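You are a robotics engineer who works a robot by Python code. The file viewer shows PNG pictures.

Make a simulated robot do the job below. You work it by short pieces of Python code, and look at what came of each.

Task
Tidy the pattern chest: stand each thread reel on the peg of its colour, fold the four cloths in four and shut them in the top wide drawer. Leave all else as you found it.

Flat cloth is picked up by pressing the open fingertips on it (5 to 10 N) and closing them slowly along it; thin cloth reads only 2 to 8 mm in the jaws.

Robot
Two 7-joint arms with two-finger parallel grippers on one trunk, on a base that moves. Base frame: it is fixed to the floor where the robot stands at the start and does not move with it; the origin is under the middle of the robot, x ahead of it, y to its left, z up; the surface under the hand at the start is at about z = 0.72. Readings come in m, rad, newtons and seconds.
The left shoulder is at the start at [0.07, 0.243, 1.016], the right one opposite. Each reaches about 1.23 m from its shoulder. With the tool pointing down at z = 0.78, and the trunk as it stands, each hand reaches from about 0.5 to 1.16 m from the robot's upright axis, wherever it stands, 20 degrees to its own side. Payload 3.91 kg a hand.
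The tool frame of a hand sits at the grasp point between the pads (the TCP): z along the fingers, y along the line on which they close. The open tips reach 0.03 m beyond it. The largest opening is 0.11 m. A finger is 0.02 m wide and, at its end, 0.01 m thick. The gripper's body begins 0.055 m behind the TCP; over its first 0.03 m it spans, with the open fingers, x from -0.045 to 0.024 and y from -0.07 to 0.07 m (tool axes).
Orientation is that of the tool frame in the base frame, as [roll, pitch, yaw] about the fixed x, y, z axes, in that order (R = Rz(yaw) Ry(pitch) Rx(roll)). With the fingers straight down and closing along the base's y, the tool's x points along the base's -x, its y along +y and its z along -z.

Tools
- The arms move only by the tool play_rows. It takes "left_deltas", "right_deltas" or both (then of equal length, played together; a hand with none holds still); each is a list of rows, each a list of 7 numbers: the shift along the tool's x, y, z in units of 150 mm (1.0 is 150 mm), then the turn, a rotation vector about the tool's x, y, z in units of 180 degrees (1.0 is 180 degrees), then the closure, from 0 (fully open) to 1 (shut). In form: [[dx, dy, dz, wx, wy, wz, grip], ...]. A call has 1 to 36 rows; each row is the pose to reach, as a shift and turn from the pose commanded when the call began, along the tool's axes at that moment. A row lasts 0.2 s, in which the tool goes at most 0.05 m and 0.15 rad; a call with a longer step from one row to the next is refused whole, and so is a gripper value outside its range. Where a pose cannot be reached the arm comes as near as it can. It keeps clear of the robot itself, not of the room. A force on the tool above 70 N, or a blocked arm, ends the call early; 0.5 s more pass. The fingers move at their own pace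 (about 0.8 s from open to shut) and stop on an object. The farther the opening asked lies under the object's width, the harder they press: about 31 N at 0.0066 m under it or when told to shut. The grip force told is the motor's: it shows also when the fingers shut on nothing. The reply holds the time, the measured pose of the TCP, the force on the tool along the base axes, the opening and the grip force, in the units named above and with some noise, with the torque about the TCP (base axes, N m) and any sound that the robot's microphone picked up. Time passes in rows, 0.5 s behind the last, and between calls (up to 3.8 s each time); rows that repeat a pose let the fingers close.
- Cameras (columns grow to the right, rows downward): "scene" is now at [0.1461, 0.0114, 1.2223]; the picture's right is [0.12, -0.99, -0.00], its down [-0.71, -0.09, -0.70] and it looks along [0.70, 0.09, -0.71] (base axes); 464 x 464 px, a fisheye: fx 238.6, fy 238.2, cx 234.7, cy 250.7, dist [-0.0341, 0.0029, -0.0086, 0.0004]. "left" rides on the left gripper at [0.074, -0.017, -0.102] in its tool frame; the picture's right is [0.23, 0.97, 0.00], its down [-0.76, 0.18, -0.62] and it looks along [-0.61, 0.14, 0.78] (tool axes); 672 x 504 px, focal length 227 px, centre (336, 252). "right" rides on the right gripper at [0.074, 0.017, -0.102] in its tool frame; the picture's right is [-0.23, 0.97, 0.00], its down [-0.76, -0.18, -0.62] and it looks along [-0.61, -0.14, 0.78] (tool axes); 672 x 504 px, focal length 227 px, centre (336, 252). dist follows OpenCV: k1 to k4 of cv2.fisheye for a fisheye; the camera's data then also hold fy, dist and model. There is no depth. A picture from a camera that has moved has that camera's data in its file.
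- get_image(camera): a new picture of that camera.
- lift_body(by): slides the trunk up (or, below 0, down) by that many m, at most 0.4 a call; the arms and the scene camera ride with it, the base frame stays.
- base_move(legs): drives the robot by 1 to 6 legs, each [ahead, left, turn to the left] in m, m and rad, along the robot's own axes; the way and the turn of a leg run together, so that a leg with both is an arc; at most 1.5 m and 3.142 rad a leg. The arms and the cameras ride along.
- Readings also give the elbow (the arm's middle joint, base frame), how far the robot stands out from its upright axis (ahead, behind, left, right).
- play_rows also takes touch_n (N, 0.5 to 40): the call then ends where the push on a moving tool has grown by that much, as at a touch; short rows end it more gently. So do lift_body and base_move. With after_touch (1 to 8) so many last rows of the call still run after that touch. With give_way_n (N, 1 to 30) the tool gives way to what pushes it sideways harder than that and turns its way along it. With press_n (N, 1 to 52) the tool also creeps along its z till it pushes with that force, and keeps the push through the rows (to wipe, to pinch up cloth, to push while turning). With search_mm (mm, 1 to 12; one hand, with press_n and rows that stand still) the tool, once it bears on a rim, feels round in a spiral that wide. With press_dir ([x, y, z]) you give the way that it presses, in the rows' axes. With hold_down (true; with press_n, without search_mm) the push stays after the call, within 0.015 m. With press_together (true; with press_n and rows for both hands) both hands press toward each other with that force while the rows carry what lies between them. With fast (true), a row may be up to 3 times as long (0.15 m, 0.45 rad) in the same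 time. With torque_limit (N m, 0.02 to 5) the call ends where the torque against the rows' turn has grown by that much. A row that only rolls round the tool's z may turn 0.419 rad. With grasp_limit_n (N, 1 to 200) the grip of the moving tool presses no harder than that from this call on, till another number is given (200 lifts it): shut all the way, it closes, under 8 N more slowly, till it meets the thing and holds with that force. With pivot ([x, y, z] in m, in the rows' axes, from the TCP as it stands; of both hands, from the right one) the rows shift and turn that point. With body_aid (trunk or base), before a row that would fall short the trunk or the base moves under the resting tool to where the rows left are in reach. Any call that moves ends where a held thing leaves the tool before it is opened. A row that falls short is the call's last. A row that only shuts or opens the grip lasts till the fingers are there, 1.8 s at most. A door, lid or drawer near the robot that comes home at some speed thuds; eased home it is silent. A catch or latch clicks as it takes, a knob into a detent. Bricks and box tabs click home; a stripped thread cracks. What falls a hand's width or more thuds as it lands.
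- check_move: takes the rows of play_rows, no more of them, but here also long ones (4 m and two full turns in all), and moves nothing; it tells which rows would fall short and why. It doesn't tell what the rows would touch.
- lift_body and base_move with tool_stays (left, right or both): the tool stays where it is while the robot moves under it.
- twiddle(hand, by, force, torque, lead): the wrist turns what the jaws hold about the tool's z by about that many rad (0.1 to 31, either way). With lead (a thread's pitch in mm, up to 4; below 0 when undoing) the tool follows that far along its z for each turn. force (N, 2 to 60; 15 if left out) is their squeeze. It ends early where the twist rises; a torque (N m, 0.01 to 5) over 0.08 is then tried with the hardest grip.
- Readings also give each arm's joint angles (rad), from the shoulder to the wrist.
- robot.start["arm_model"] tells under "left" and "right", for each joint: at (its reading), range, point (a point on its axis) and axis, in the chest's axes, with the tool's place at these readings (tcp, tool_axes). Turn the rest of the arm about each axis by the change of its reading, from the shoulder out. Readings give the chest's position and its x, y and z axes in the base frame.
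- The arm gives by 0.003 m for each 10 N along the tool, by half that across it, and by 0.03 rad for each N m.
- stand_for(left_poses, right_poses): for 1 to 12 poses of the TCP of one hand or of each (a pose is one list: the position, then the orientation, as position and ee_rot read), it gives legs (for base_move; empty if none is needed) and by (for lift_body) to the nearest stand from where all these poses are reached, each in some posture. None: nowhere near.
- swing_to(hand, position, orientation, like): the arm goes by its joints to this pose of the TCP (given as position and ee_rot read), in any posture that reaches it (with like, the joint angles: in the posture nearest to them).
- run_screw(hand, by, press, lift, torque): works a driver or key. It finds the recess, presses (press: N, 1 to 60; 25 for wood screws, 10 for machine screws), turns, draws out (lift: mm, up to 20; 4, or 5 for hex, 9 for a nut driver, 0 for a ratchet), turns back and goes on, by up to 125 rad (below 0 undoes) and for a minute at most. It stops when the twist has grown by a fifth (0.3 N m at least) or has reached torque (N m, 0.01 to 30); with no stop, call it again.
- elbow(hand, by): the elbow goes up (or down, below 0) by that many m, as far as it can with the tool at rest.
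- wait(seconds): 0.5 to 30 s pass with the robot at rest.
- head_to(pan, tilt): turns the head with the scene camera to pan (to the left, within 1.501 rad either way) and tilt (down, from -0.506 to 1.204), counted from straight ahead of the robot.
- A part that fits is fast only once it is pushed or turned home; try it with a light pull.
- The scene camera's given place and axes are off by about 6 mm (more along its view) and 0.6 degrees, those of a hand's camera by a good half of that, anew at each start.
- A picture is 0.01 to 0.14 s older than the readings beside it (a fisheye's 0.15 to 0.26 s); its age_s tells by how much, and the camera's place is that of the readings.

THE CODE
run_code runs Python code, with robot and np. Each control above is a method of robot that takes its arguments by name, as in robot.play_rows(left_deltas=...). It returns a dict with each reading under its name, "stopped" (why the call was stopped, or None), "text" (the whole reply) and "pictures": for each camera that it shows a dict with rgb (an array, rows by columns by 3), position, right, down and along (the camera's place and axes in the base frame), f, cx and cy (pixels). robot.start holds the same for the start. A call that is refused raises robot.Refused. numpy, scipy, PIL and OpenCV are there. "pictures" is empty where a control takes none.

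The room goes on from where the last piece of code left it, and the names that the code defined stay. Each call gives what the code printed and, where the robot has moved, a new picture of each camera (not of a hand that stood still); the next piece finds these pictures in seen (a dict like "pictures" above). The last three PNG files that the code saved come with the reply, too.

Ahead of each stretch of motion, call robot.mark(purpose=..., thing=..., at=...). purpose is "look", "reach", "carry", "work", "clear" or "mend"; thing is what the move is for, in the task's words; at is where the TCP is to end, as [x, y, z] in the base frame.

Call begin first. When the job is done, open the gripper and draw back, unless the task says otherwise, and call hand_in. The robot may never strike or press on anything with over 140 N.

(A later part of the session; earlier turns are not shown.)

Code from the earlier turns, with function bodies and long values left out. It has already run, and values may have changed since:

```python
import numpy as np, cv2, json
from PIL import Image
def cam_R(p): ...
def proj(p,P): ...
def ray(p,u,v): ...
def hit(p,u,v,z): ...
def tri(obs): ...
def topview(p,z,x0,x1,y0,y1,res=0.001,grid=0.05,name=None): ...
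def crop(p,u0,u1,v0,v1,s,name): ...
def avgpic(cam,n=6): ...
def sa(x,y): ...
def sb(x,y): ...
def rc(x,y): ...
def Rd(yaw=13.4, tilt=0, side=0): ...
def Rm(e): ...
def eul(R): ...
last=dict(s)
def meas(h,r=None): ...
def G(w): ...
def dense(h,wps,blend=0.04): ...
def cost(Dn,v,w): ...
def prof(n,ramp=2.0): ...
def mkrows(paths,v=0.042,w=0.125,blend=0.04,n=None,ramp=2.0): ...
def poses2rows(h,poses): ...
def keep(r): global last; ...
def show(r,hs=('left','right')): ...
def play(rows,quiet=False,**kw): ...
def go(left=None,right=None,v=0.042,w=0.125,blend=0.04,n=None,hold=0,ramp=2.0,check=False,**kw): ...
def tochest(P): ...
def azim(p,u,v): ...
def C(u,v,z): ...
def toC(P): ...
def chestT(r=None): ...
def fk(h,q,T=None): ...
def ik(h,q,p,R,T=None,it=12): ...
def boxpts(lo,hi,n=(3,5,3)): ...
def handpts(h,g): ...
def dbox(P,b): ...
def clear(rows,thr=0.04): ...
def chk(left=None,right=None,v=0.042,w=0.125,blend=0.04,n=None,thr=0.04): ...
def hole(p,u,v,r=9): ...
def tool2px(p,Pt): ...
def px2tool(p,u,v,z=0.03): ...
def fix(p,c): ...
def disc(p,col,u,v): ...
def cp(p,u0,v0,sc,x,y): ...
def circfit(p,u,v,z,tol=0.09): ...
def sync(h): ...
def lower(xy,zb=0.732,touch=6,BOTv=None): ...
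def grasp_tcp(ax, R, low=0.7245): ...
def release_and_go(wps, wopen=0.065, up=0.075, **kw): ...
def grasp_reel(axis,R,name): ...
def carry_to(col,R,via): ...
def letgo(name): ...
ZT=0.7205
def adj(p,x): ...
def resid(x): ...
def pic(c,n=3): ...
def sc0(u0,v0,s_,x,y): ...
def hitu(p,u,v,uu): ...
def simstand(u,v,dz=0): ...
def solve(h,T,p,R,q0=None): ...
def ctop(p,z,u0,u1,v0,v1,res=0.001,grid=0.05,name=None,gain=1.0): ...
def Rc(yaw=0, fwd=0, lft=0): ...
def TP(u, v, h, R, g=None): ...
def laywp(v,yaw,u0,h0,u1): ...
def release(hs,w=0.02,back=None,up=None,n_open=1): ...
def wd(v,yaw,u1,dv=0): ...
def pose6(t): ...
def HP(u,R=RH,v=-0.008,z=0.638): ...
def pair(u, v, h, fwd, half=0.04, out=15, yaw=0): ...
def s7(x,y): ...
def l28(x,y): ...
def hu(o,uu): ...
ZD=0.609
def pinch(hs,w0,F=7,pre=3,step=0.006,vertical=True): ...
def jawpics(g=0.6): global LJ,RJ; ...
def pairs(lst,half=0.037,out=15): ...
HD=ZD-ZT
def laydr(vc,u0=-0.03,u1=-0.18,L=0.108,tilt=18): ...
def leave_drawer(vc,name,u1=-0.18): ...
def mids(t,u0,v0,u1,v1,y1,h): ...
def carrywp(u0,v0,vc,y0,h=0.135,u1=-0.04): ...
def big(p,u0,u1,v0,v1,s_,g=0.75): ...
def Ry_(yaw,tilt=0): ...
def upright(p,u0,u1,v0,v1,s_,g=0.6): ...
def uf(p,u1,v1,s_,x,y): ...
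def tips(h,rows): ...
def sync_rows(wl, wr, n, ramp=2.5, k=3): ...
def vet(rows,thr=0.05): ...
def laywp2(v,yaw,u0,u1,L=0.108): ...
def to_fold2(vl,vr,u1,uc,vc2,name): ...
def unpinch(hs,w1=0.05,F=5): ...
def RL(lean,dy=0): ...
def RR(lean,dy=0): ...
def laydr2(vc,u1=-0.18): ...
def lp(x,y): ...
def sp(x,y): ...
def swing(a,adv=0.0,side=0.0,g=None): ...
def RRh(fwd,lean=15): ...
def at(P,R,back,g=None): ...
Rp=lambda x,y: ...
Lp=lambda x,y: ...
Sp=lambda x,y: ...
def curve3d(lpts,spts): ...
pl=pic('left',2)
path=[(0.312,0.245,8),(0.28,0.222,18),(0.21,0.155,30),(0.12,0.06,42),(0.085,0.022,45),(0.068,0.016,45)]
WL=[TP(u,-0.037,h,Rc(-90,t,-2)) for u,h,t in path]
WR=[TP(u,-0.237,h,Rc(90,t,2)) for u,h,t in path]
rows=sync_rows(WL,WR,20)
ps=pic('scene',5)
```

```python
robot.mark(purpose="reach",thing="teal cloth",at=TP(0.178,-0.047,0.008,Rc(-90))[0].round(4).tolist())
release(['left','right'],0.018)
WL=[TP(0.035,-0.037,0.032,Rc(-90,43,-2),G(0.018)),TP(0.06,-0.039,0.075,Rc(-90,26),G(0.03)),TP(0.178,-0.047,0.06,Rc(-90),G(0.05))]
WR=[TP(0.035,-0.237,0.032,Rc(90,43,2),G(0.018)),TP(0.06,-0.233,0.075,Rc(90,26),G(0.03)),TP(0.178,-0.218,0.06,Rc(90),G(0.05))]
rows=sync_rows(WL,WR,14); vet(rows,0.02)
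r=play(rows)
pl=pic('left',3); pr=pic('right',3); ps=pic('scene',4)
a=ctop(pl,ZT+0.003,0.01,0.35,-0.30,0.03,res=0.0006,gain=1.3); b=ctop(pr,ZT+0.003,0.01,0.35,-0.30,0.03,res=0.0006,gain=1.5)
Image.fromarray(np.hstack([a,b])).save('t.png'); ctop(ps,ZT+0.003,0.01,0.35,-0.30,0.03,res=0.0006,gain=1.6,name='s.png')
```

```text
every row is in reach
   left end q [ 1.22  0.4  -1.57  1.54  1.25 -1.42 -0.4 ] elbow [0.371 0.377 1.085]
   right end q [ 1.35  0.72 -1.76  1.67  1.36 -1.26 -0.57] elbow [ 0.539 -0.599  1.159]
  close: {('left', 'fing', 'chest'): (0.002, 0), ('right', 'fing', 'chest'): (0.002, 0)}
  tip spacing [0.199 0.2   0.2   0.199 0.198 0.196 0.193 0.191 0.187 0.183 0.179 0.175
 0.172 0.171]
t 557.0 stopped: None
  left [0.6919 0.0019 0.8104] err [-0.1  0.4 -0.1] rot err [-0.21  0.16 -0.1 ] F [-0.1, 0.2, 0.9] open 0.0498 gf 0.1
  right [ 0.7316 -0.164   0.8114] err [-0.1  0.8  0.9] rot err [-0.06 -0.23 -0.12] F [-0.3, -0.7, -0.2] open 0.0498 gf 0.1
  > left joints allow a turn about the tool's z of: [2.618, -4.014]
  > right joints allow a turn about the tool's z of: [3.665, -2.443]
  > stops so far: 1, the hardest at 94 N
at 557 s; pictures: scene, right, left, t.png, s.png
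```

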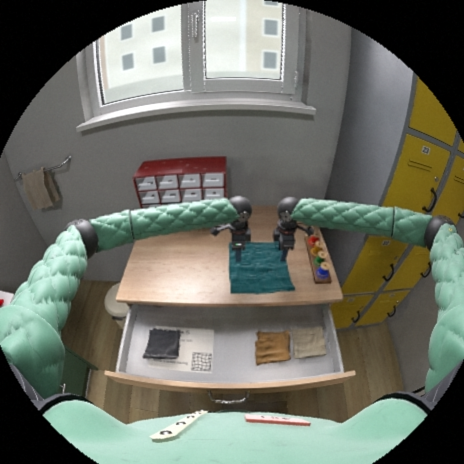

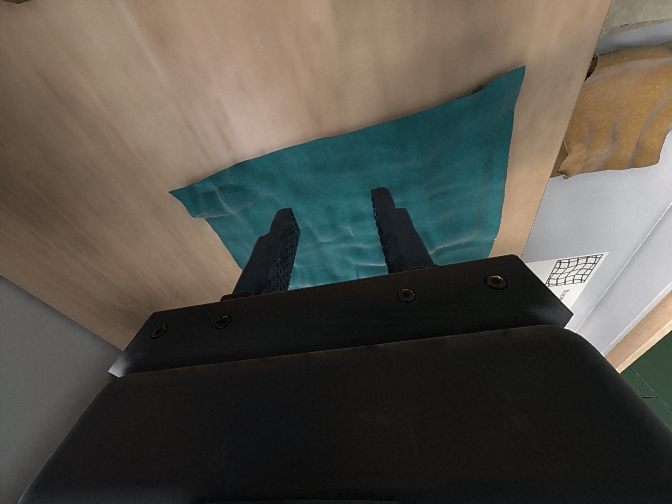

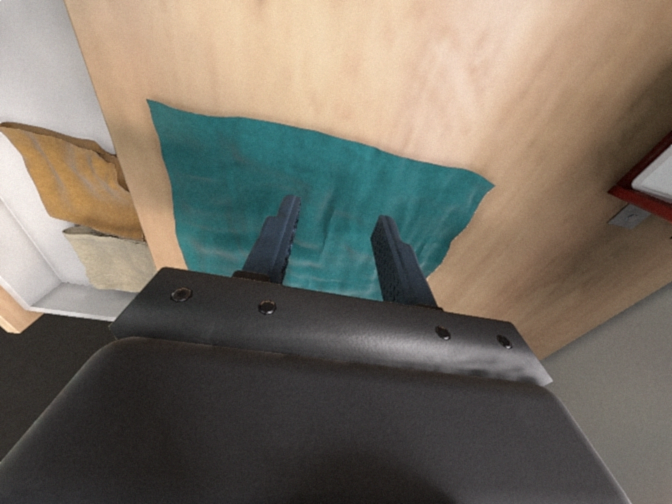

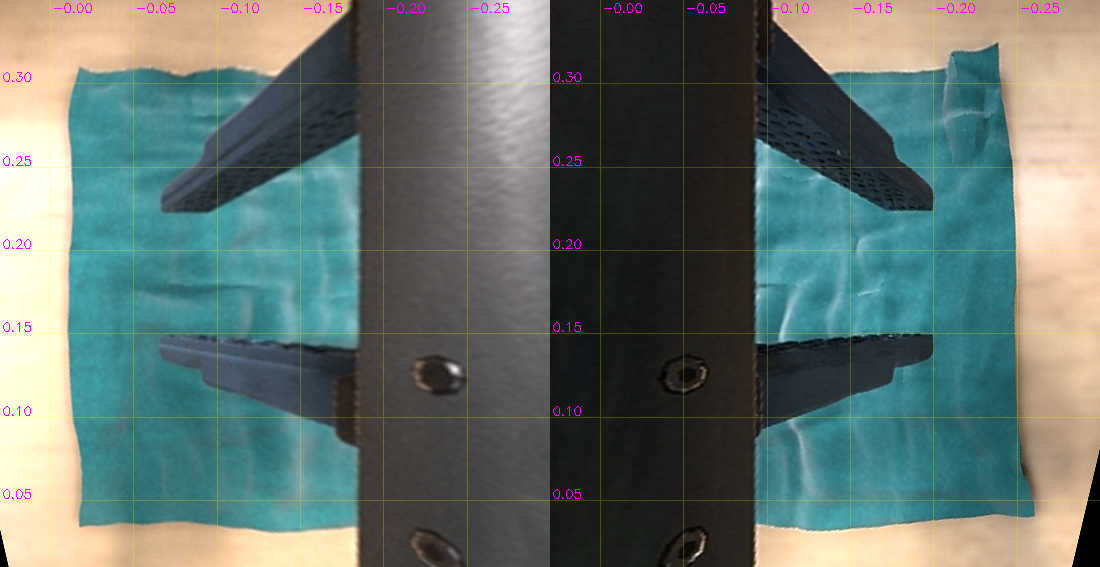

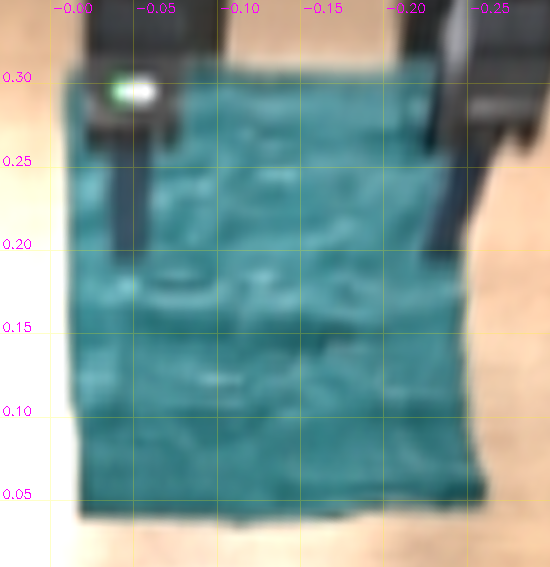

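```python
for h in('left','right'): sync(h)
r=go(left=[TP(0.1715,-0.046,0.008,Rc(-89))],right=[TP(0.176,-0.215,0.008,Rc(91))],v=0.02)
robot.mark(purpose="work",thing="teal cloth",at=TP(0.1715,-0.046,0.002,Rc(-90))[0].round(4).tolist())
r=pinch(['left','right'],0.05)
pl=pic('left',2); pr=pic('right',2)
a=ctop(pl,ZT+0.003,0.03,0.33,-0.30,0.03,res=0.0006,gain=1.3); b=ctop(pr,ZT+0.003,0.03,0.33,-0.30,0.03,res=0.0006,gain=1.5)
Image.fromarray(np.hstack([a,b])).save('t.png')
```

```text
t 558.3 stopped: None
  left [0.6856 0.001  0.7586] err [0.1 0.  0.1] rot err [-0.06 -0.23 -0.12] F [-0.1, -0.3, 0.6] open 0.0498 gf 0.0
  right [ 0.7298 -0.1623  0.7579] err [ 0.8  0.1 -0.6] rot err [0.12 0.01 0.08] F [-0.2, -0.5, 0.0] open 0.0498 gf 0.0
  > left joints allow a turn about the tool's z of: [2.618, -4.189]
  > right joints allow a turn about the tool's z of: [3.665, -2.443]
  > stops so far: 1, the hardest at 94 N
t 561.4 stopped: None
  left [0.6861 0.0011 0.7513] err [0. 0. 0.] rot err [ 0.05 -0.2  -0.12] F [-0.4, -0.5, 6.3] open 0.0022 gf 31.3
  right [ 0.7295 -0.1623  0.7514] err [0. 0. 0.] rot err [ 0.12  0.01 -0.09] F [-1.4, -0.3, 9.5] open 0.0027 gf 30.7
  > left joints allow a turn about the tool's z of: [2.618, -4.189]
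  > right joints allow a turn about the tool's z of: [3.665, -2.443]
  > stops so far: 1, the hardest at 94 N
at 561 s; pictures: scene, right, left, t.png
```

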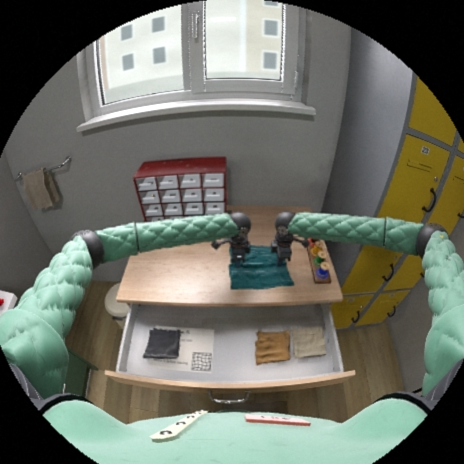

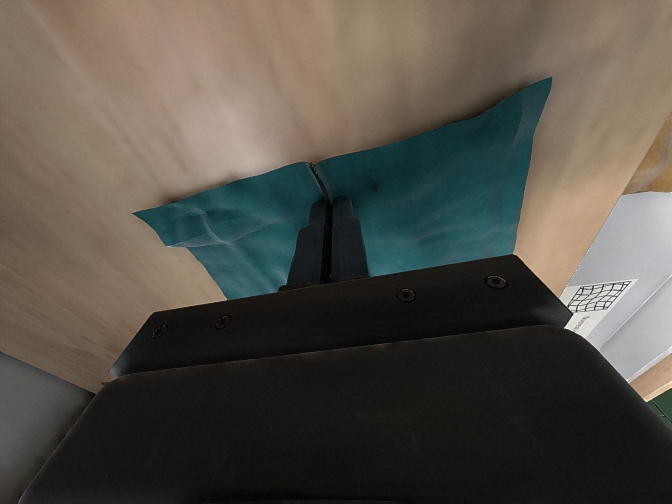

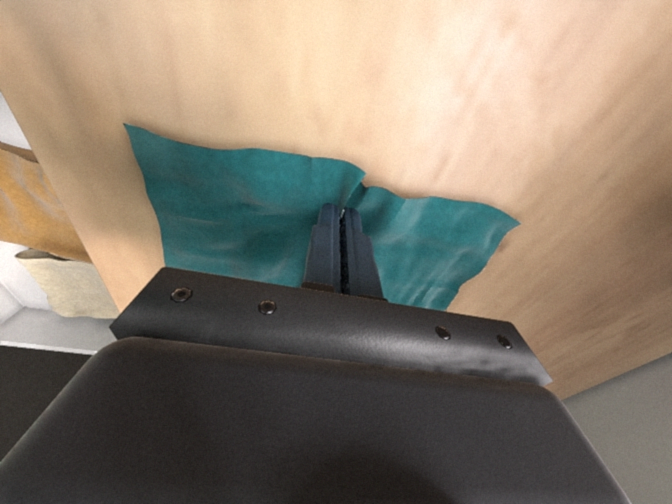

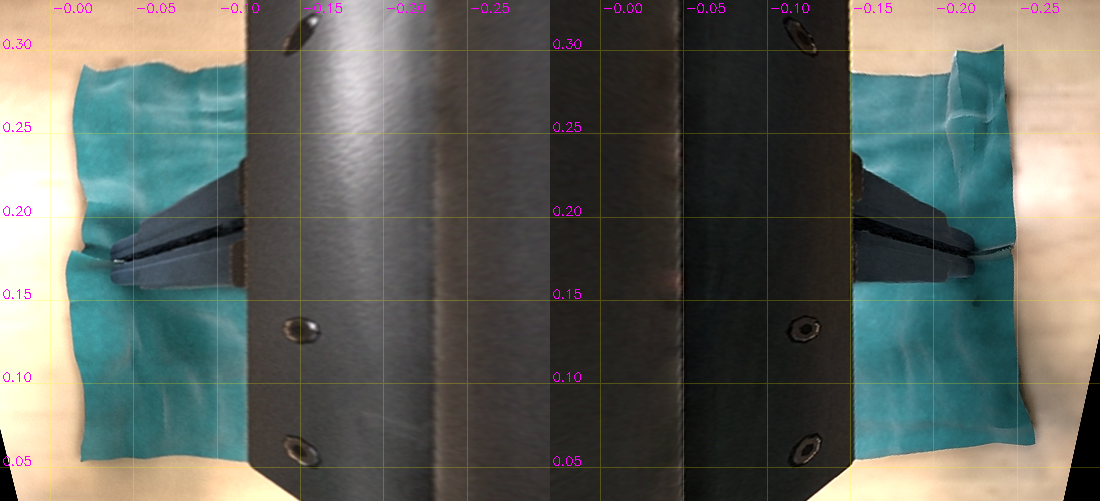

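```python
jawpics(0.5)
```

```text
at 561 s; pictures: jaws.png
```

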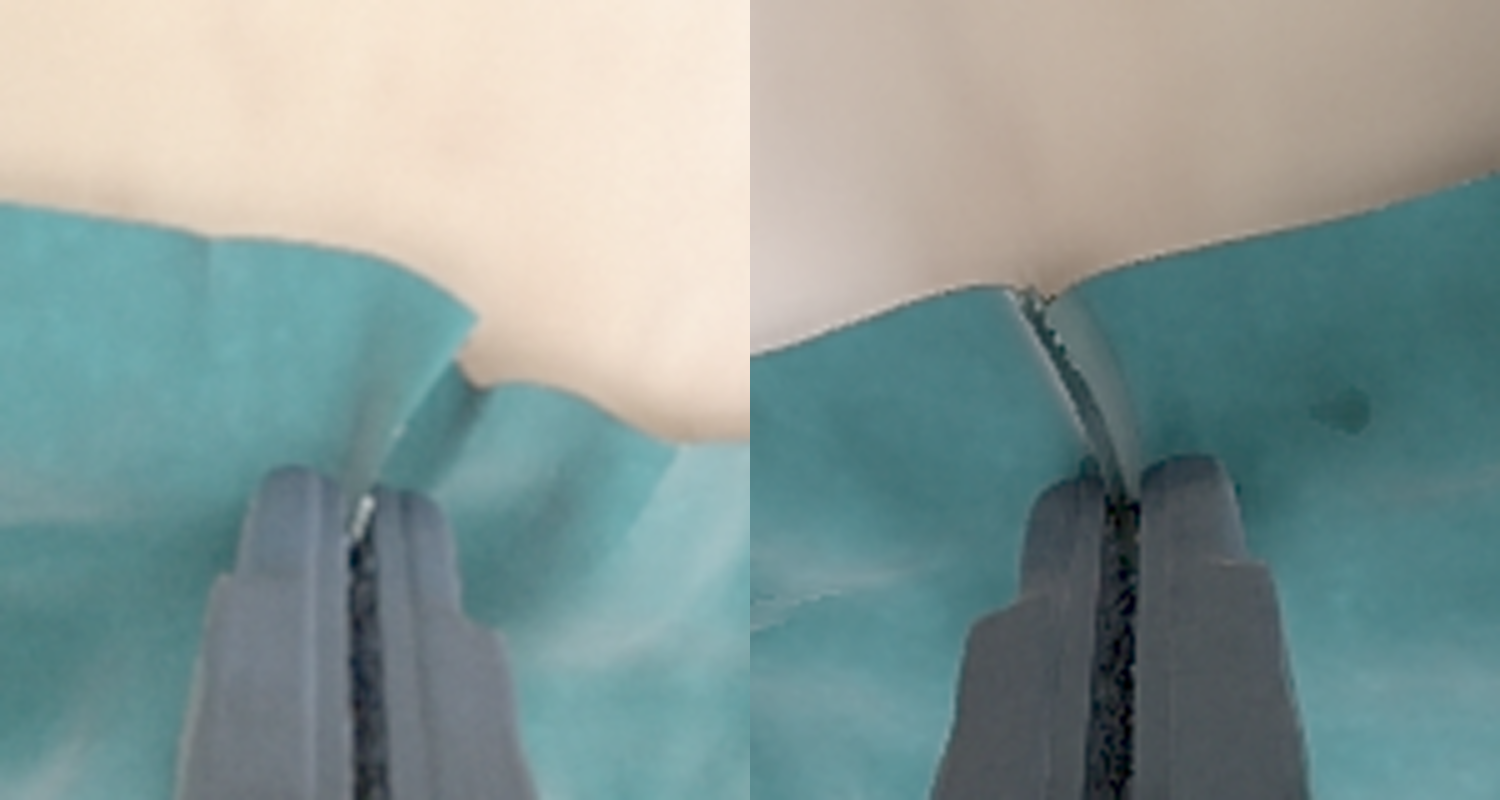

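```python
for h in('left','right'): sync(h)
WL=[TP(0.18,-0.046,0.06,Rc(-89.5)),TP(0.252,-0.05,0.14,Rc(-90,6))]
WR=[TP(0.183,-0.216,0.06,Rc(90.5)),TP(0.252,-0.221,0.14,Rc(90,6))]
rows=sync_rows(WL,WR,11); vet(rows,0.03)
robot.mark(purpose="work",thing="teal cloth",at=TP(0.08,-0.05,0.016,Rc(-90,45))[0].round(4).tolist())
r=play(rows)
assert min(last['left_opening'],last['right_opening'])>0.0012
path=[(0.237,0.12,15),(0.198,0.103,26),(0.15,0.065,36),(0.10,0.023,43),(0.078,0.016,45)]
WL=[TP(u,-0.05,h,Rc(-90,t)) for u,h,t in path]; WR=[TP(u,-0.222,h,Rc(90,t)) for u,h,t in path]
rows=sync_rows(WL,WR,15); vet(rows,0.03)
r=play(rows)
pl=pic('left',2); pr=pic('right',2); ps=pic('scene',4)
a=ctop(pl,ZT+0.004,0.02,0.26,-0.32,0.02,res=0.0006,gain=1.2); b=ctop(pr,ZT+0.004,0.02,0.26,-0.32,0.02,res=0.0006,gain=1.4); c=ctop(ps,ZT+0.004,0.02,0.26,-0.32,0.02,res=0.0006,gain=1.4)
Image.fromarray(np.vstack([np.hstack([a,b]),np.hstack([c,c*0])])).save('t.png')
```

```text
every row is in reach
   left end q [ 1.3   0.37 -1.52  1.47  1.23 -1.45 -0.46] elbow [0.394 0.367 1.125]
   right end q [ 1.42  0.7  -1.69  1.6   1.36 -1.29 -0.63] elbow [ 0.551 -0.586  1.19 ]
  close: {('left', 'fing', 'chest'): (0.004, 0), ('right', 'fing', 'chest'): (0.004, 0)}
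  tip spacing [0.169 0.169 0.169 0.17  0.17  0.171 0.171 0.171 0.171 0.171 0.171]
t 564.1 stopped: None
  left [0.7618 0.0147 0.8885] err [ 0.1 -0.3 -1.8] rot err [ 0.05 -0.22  0.02] F [0.1, 0.2, 0.6] open 0.0022 gf 31.3
  right [ 0.8009 -0.1514  0.887 ] err [-0.4 -0.1 -3.3] rot err [ 0.03 -0.1   0.4 ] F [-0.1, -0.3, 0.2] open 0.0027 gf 30.8
  > left joints allow a turn about the tool's z of: [2.443, -4.189]
  > right joints allow a turn about the tool's z of: [3.665, -2.269]
  > stops so far: 1, the hardest at 94 N
every row is in reach
   left end q [ 1.08  0.48 -1.8   1.97  0.19 -1.44  0.18] elbow [0.32  0.407 1.022]
   right end q [ 1.1   0.89 -1.83  2.1   0.12 -1.18  0.12] elbow [ 0.465 -0.689  1.085]
  close: {('left', 'fing', 'chest'): (0.007, 14), ('right', 'fing', 'chest'): (0.007, 14)}
  tip spacing [0.171 0.171 0.172 0.172 0.172 0.172 0.172 0.172 0.172 0.172 0.172 0.172
 0.172 0.172 0.172]
t 567.8 stopped: None
  left [ 0.5746 -0.0293  0.7556] err [-0.2  0.2 -2.1] rot err [-0.18  0.24  0.08] F [0.2, 0.4, 1.0] open 0.0022 gf 31.1
  right [ 0.6149 -0.1973  0.754 ] err [ 0.2 -0.5 -3.7] rot err [-0.16  0.19  0.22] F [-0.5, -0.2, -0.1] open 0.0026 gf 31.2
  > left joints allow a turn about the tool's z of: [3.84, -4.189]
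  > right joints allow a turn about the tool's z of: [4.538, -3.665]
  > stops so far: 1, the hardest at 94 N
at 568 s; pictures: scene, right, left, t.png
```

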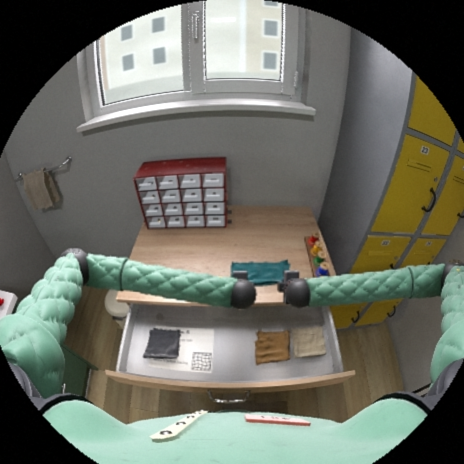

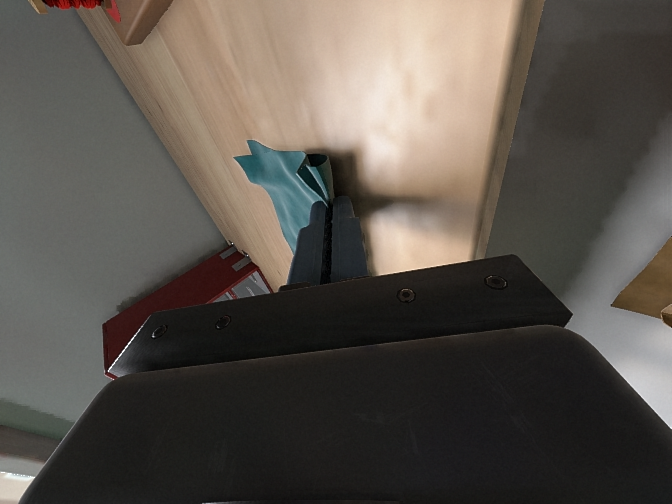

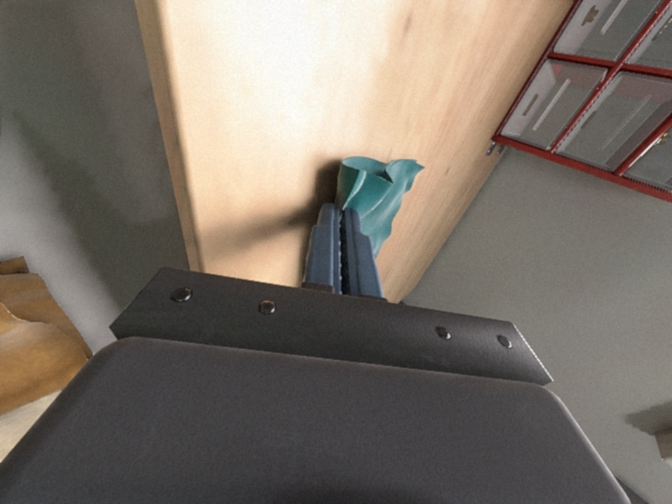

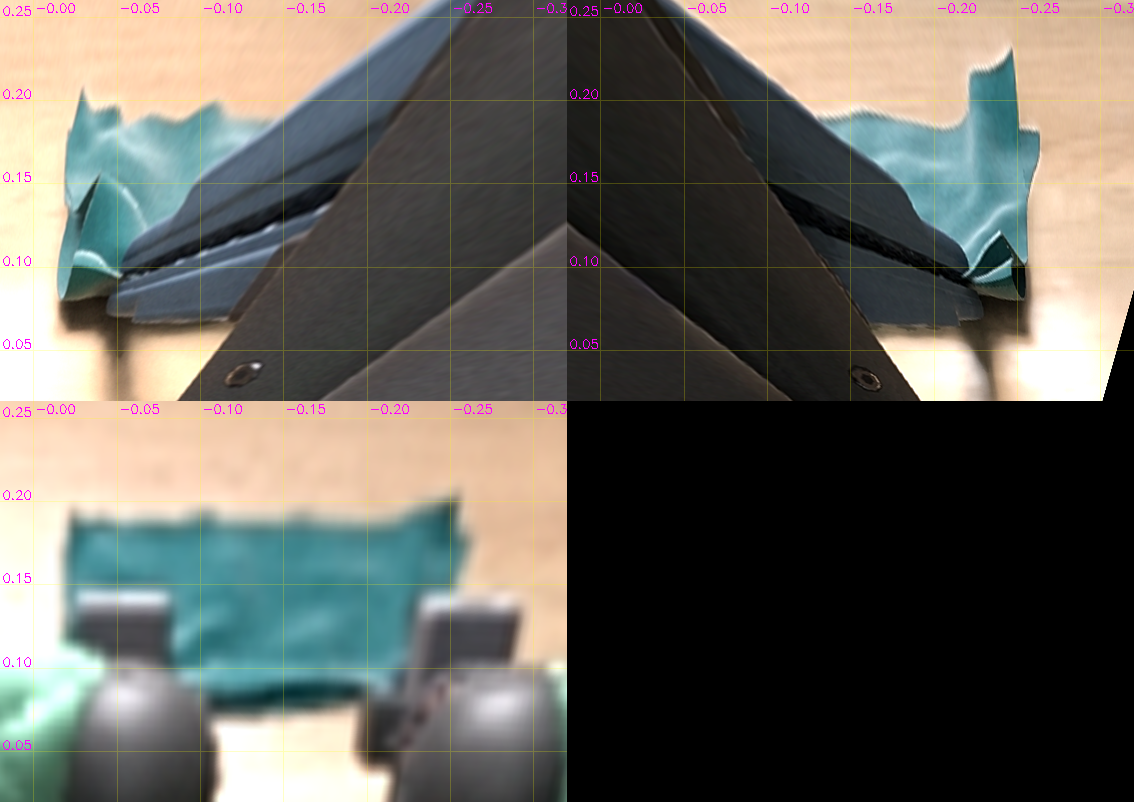

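```python
rows,Pq=to_fold2(-0.05,-0.222,0.078,0.122,-0.137,"teal cloth")
r=play(rows)
pl=pic('left',3); pr=pic('right',3)
a=ctop(pl,ZT+0.005,0.0,0.25,-0.30,0.02,res=0.0005,gain=1.3); b=ctop(pr,ZT+0.005,0.0,0.25,-0.30,0.02,res=0.0005,gain=1.6)
Image.fromarray(np.hstack([a,b])).save('t.png')
Image.fromarray(big(pl,150,520,90,270,3.5,0.6)).save('s.png')
```

```text
every row is in reach
   left end q [ 1.29  0.2  -1.67  1.3   1.58 -1.46 -2.04] elbow [0.429 0.283 1.111]
   right end q [ 1.05  0.73 -1.49  2.    0.85 -1.42  1.3 ] elbow [ 0.494 -0.616  1.049]
  close: {('left', 'fing', 'chest'): (0.001, 0), ('right', 'fing', 'chest'): (-0.0, 0)}
t 573.3 stopped: None
  left [ 0.7099 -0.0873  0.8101] err [ 0.1 -0.5  0.6] rot err [ 0.33 -0.03  0.1 ] F [-0.2, -0.2, 0.8] open 0.0502 gf 0.1
  right [ 0.606  -0.1109  0.8103] err [-1.1  0.3  0.8] rot err [ 0.07 -0.41 -0.14] F [-0.2, -0.6, -0.2] open 0.0506 gf 0.0
  > left joints allow a turn about the tool's z of: [0.873, -5.061]
  > right joints allow a turn about the tool's z of: [2.793, -4.887]
  > stops so far: 1, the hardest at 94 N
at 573 s; pictures: scene, right, left, t.png, s.png
```

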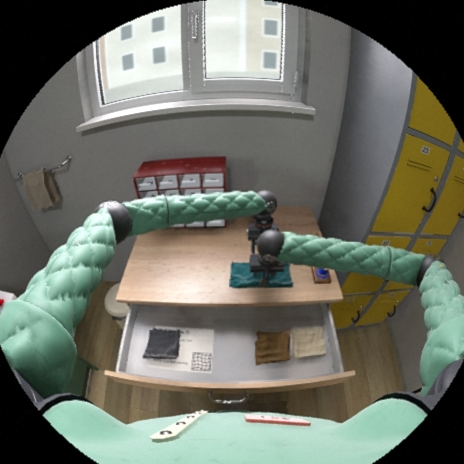

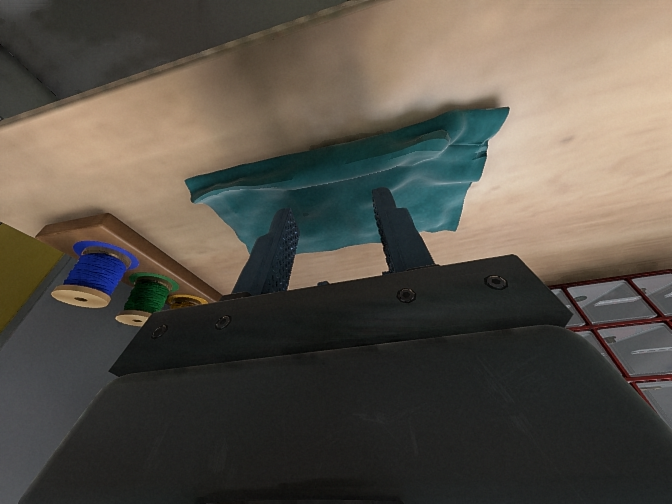

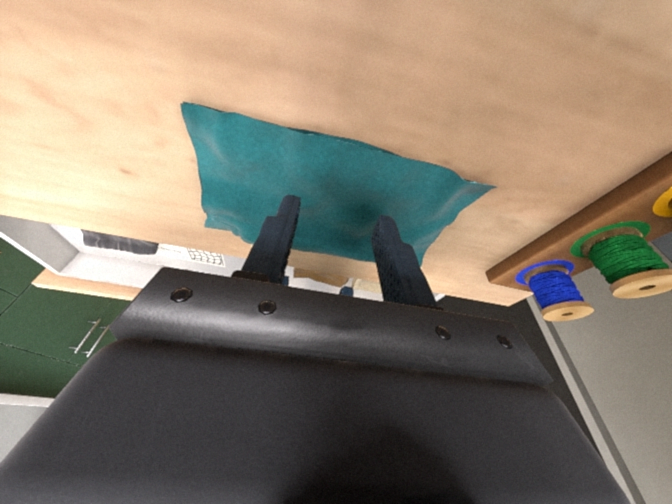

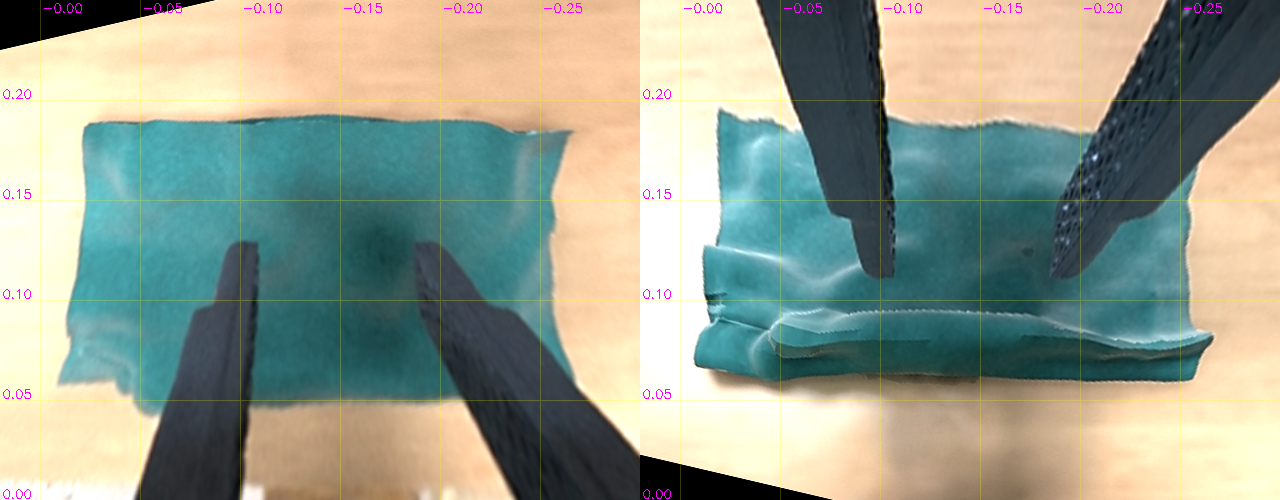

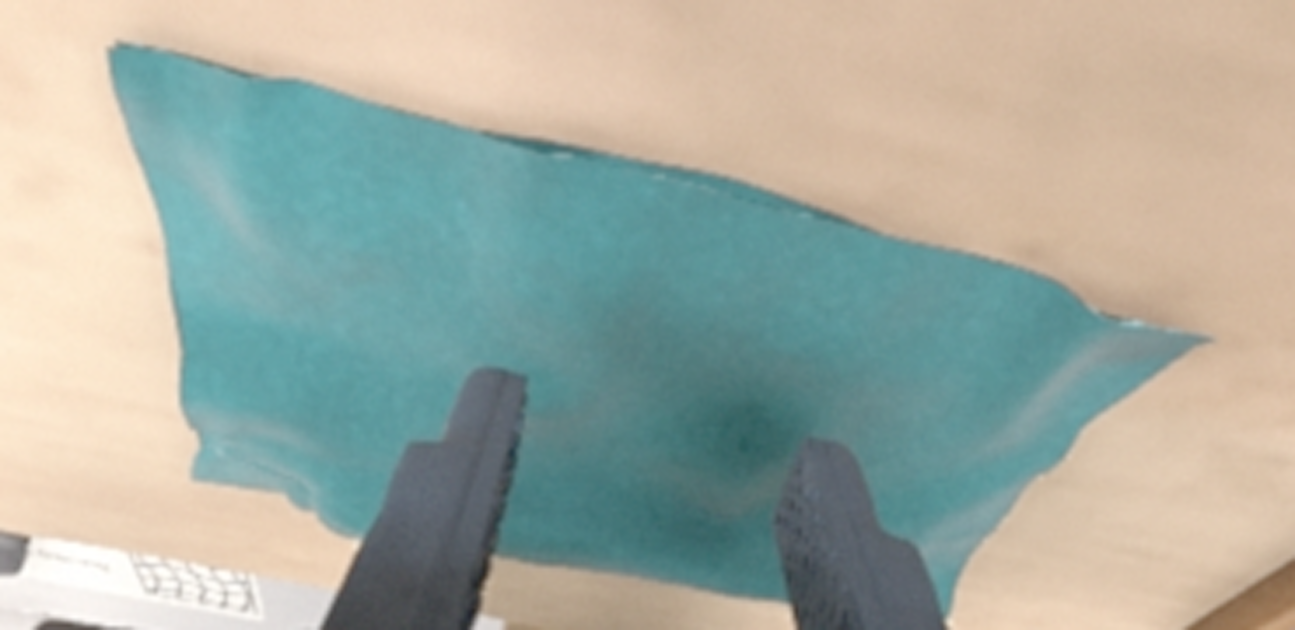

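```python
for h in('left','right'): sync(h)
uc,v0=0.123,-0.140
Pq=pair(uc,v0,0.010,0,0.037,15,-91)
robot.mark(purpose="reach",thing="teal cloth",at=Pq['left'][0].round(4).tolist())
r=go(left=[Pq['left']+(G(0.064),)],right=[Pq['right']+(G(0.064),)],v=0.018)
robot.mark(purpose="work",thing="teal cloth",at=Pq['left'][0].round(4).tolist())
r=pinch(['left','right'],0.064,F=9,pre=5,step=0.005)
jawpics(0.5)
ctop(LJ,ZT+0.003,0.10,0.23,-0.28,0.02,res=0.00025,grid=0.02,gain=1.4,name='t.png')
```

```text
t 574.7 stopped: None
  left [ 0.7031 -0.092   0.7593] err [-0.7  0.1 -0.2] rot err [-0.3  -0.35 -0.33] F [-0.4, -0.5, 0.9] open 0.0634 gf 0.1
  right [ 0.6168 -0.1119  0.7597] err [ 0.4 -0.6  0.2] rot err [-0.04  0.27  0.42] F [-0.4, -0.2, 1.2] open 0.0626 gf 0.1
  > left joints allow a turn about the tool's z of: [0.873, -5.061]
  > right joints allow a turn about the tool's z of: [2.793, -4.887]
  > stops so far: 1, the hardest at 94 N
t 579.5 stopped: None
  left [ 0.7042 -0.0928  0.7532] err [0. 0. 0.] rot err [ 0.02 -0.22 -0.3 ] F [-1.9, 0.6, 9.6] open 0.0042 gf 31.2
  right [ 0.6167 -0.1112  0.7535] err [0. 0. 0.] rot err [0.09 0.01 0.03] F [0.1, 0.6, 8.9] open 0.0045 gf 31.3
  > left joints allow a turn about the tool's z of: [0.873, -5.061]
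  > right joints allow a turn about the tool's z of: [2.793, -4.887]
  > stops so far: 1, the hardest at 94 N
at 580 s; pictures: scene, right, left, jaws.png, t.png
```

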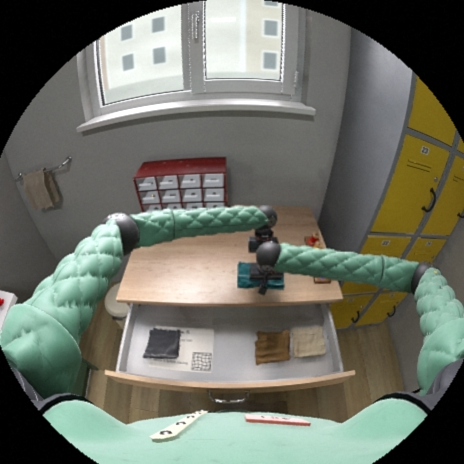

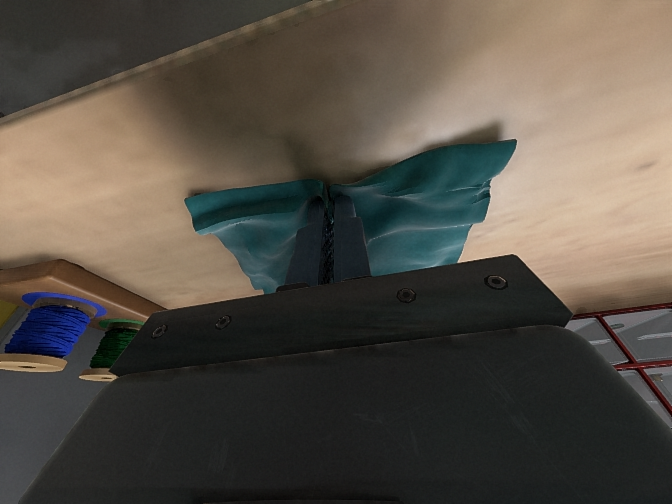

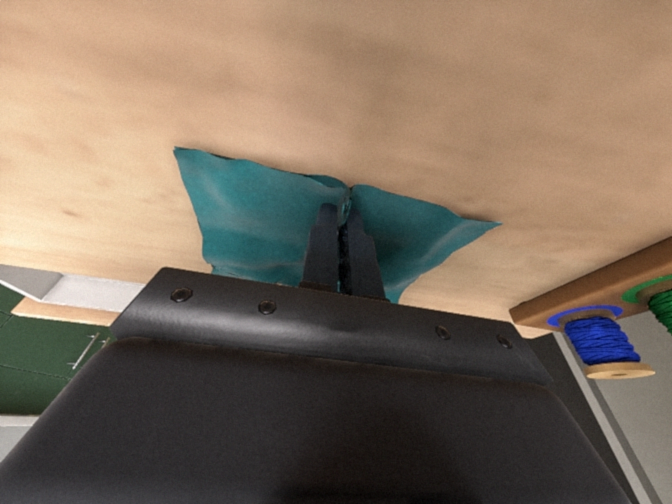

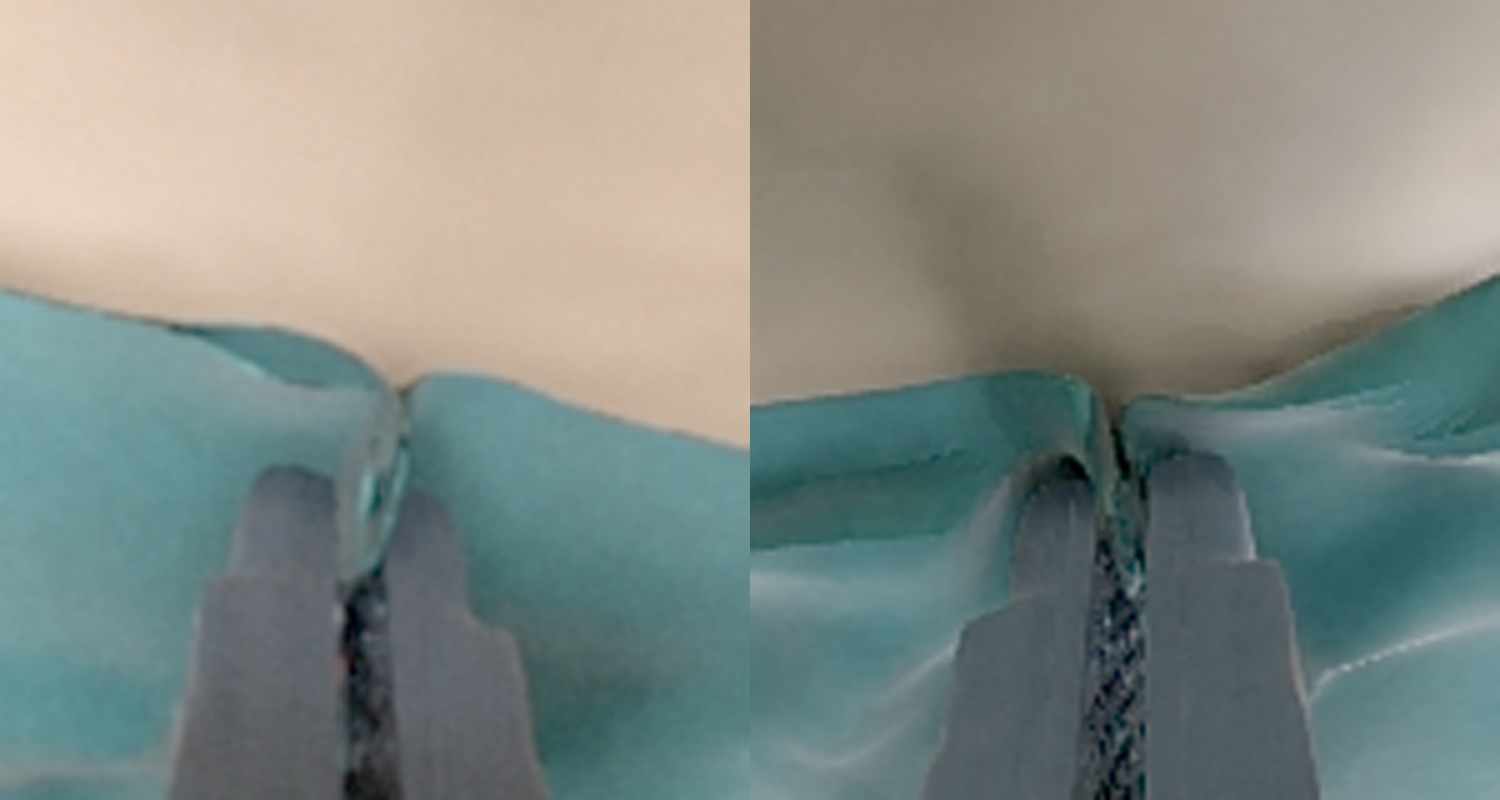

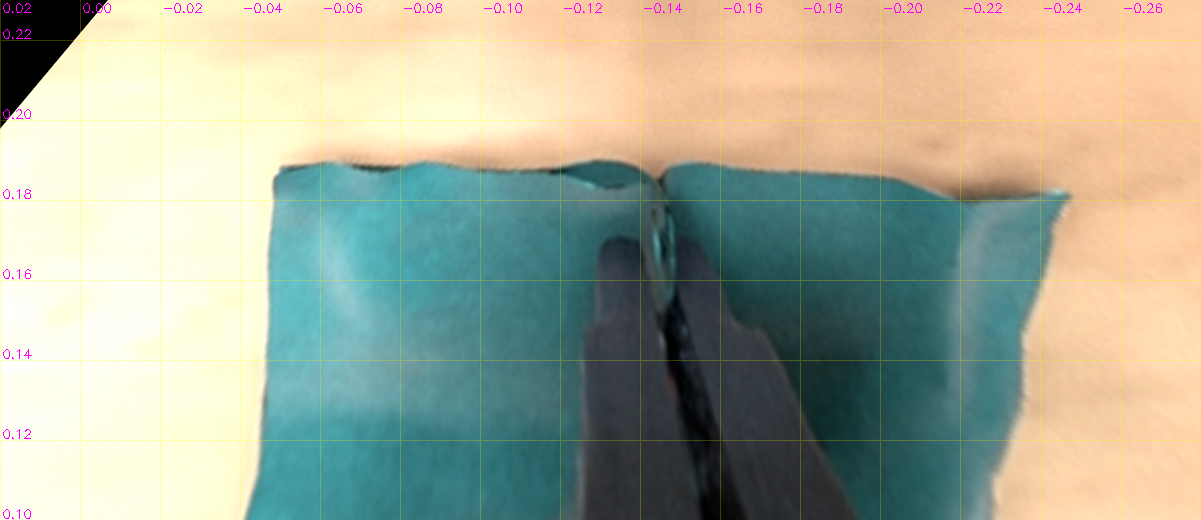

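```python
for h in('left','right'): sync(h)
vc=-0.028
W=pairs([(uc,v0,0.125,0,-91)],half=0.036)
r=go(**W,v=0.018)
assert min(last['left_opening'],last['right_opening'])>0.0028
W=pairs(carrywp(uc,v0,vc,-91,h=0.125,u1=-0.06)+[(-0.078,vc,0.095,0,0)],half=0.036)
chk(**W,w=0.10,blend=0.02,thr=0.03)
robot.mark(purpose="carry",thing="teal cloth",at=pair(-0.178,vc,HD+0.015,18,0.036,15,0)['left'][0].round(4).tolist())
r=go(**W,w=0.10,blend=0.02,ramp=3)
pl=pic('left',1); pr=pic('right',1); ps=pic('scene',3)
Image.fromarray(np.hstack([big(pl,250,450,80,260,3.5,0.6),big(pr,210,430,70,250,3.5,0.6)])).save('t.png')
```

```text
t 581.7 stopped: None
  left [ 0.7023 -0.0914  0.8716] err [-0.5  0.9 -2.9] rot err [-0.04  0.3   0.31] F [0.2, -0.5, 0.7] open 0.0042 gf 31.7
  right [ 0.6176 -0.1113  0.8711] err [ 0.2 -0.2 -3.4] rot err [-0.07  0.21  0.  ] F [-0.3, -0.2, -0.2] open 0.0045 gf 31.1
  > left joints allow a turn about the tool's z of: [0.873, -5.061]
  > right joints allow a turn about the tool's z of: [2.443, -4.712]
  > stops so far: 1, the hardest at 94 N
19 rows: every row is in reach
   left end q [ 1.12  0.75 -1.6   2.23  1.12 -1.24 -0.08] elbow [0.235 0.515 1.078]
   right end q [ 1.17  0.76 -1.65  2.23  1.13 -1.21 -0.07] elbow [ 0.511 -0.624  1.093]
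  close: {('L-R', 'body', 'body'): (0.029, 16)}
t 586.9 stopped: None
  left [0.4278 0.0035 0.8412] err [-0.7  0.2 -3.3] rot err [-0.22  0.15 -0.03] F [0.2, -0.4, 0.5] open 0.0042 gf 31.3
  right [ 0.4487 -0.0823  0.8408] err [-0.1 -0.4 -3.7] rot err [-0.06  0.3  -0.04] F [-0.4, -0.2, 0.2] open 0.0042 gf 30.8
  > left joints allow a turn about the tool's z of: [3.316, -3.665]
  > right joints allow a turn about the tool's z of: [3.665, -3.316]
  > stops so far: 1, the hardest at 94 N
at 587 s; pictures: scene, right, left, t.png
```

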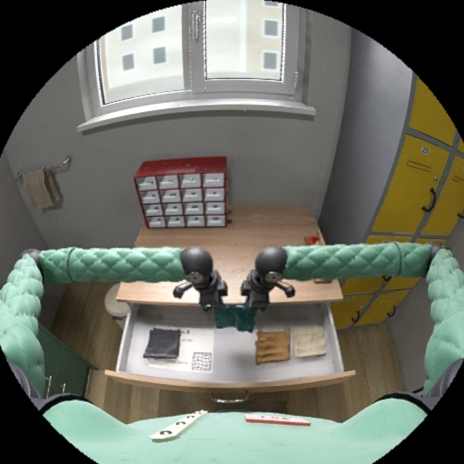

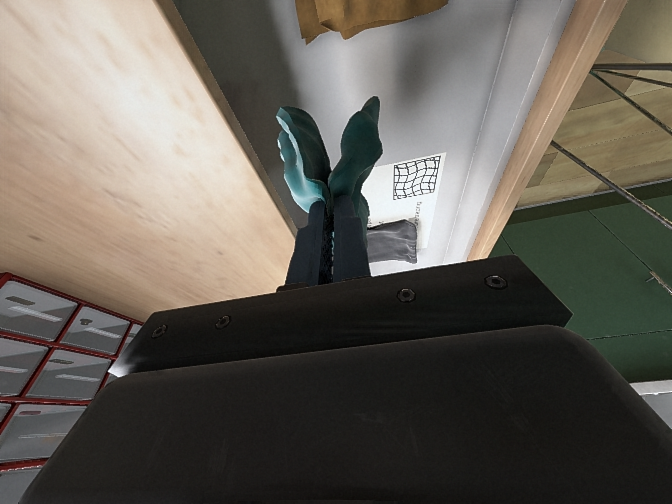

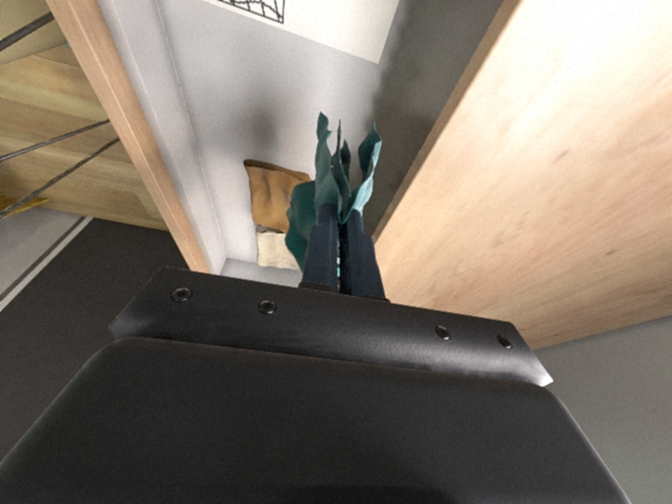

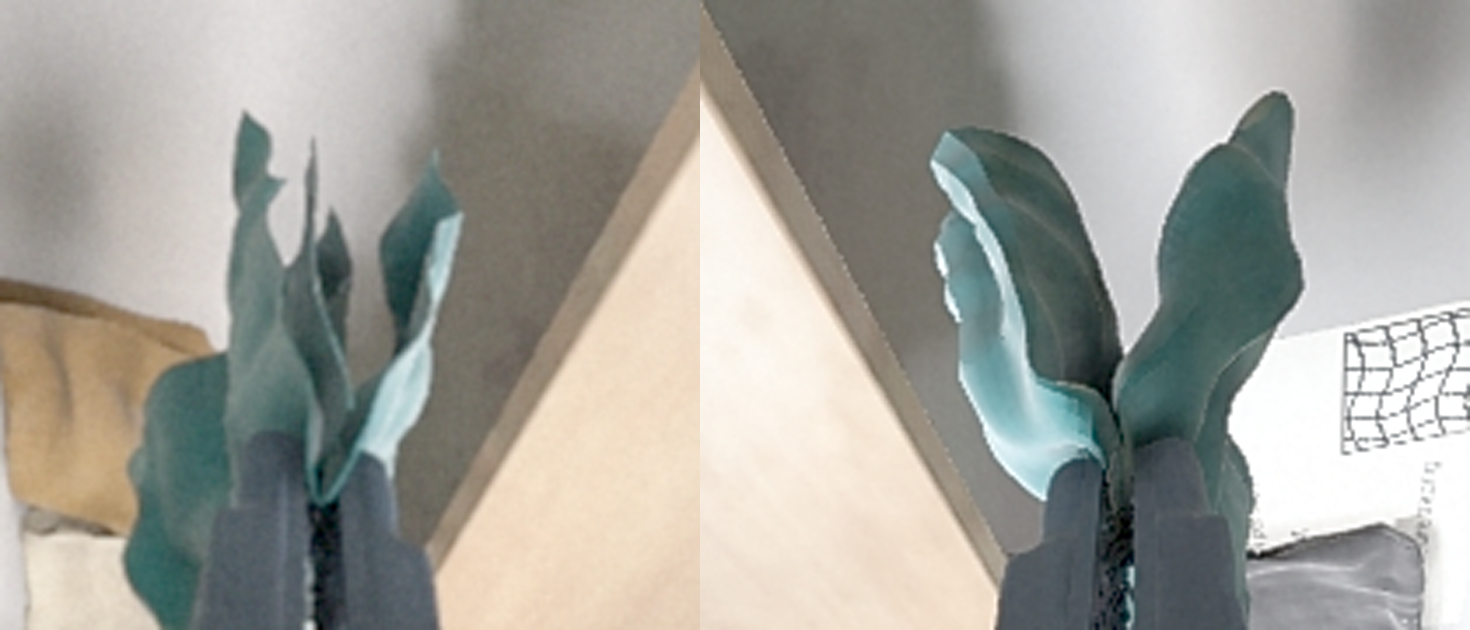

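```python
Wd=pairs([(-0.066,vc,HD+0.165,6,0),(-0.052,vc,HD+0.122,26,0),(-0.05,vc,HD+0.101,38,0),(-0.085,vc,HD+0.086,42,0),(-0.12,vc,HD+0.064,37,0),(-0.155,vc,HD+0.032,25,0),(-0.176,vc,HD+0.016,19,0)],half=0.036)
rows=sync_rows(Wd['left'],Wd['right'],21); vet(rows,0.025)
r=play(rows)
pl=pic('left',3); pr=pic('right',3); ps=pic('scene',4)
a=ctop(pl,ZD+0.004,-0.22,-0.01,-0.14,0.08,res=0.0005,gain=1.2,grid=0.02); b=ctop(pr,ZD+0.004,-0.22,-0.01,-0.14,0.08,res=0.0005,gain=1.5,grid=0.02); c=ctop(ps,ZD+0.008,-0.22,-0.01,-0.14,0.08,res=0.0005,gain=1.4,grid=0.02)
Image.fromarray(np.hstack([a,b,c])).save('t.png')
Image.fromarray(np.vstack([big(pl,320,500,145,235,6,0.6),big(pr,170,350,150,240,6,0.6)])).save('s.png')
```

```text
every row is in reach
   left end q [ 0.78  0.72 -1.8   2.2   0.26 -1.16  0.14] elbow [0.155 0.487 0.95 ]
   right end q [ 0.82  0.74 -1.84  2.2   0.26 -1.14  0.16] elbow [ 0.427 -0.633  0.962]
  close: {('left', 'body', 'dfront'): (0.018, 20), ('left', 'body', 'dinner'): (0.016, 20), ('left', 'fing', 'dfloor'): (0.01, 20), ('right', 'body', 'dfront'): (0.018, 20), ('right', 'body', 'dinner'): (0.016, 20), ('right', 'fing', 'dfloor'): (0.01, 20)}
  tip spacing [0.072 0.072 0.072 0.072 0.072 0.072 0.072 0.072 0.072 0.072 0.072 0.072
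 0.072 0.072 0.072 0.072 0.072 0.072 0.072 0.072 0.072]
t 592.0 stopped: None
  left [ 0.3228 -0.0233  0.6496] err [-1.2 -1.7 -2.8] rot err [-0.05  0.04  0.29] F [0.2, -0.2, 1.6] open 0.0038 gf 31.0
  right [ 0.3436 -0.1084  0.6499] err [-0.6 -1.6 -2.5] rot err [-0.21  0.04 -0.04] F [-0.3, -0.2, 0.7] open 0.0042 gf 31.0
  > left joints allow a turn about the tool's z of: [3.84, -4.363]
  > right joints allow a turn about the tool's z of: [4.363, -3.84]
  > stops so far: 1, the hardest at 94 N
at 592 s; pictures: scene, right, left, t.png, s.png
```

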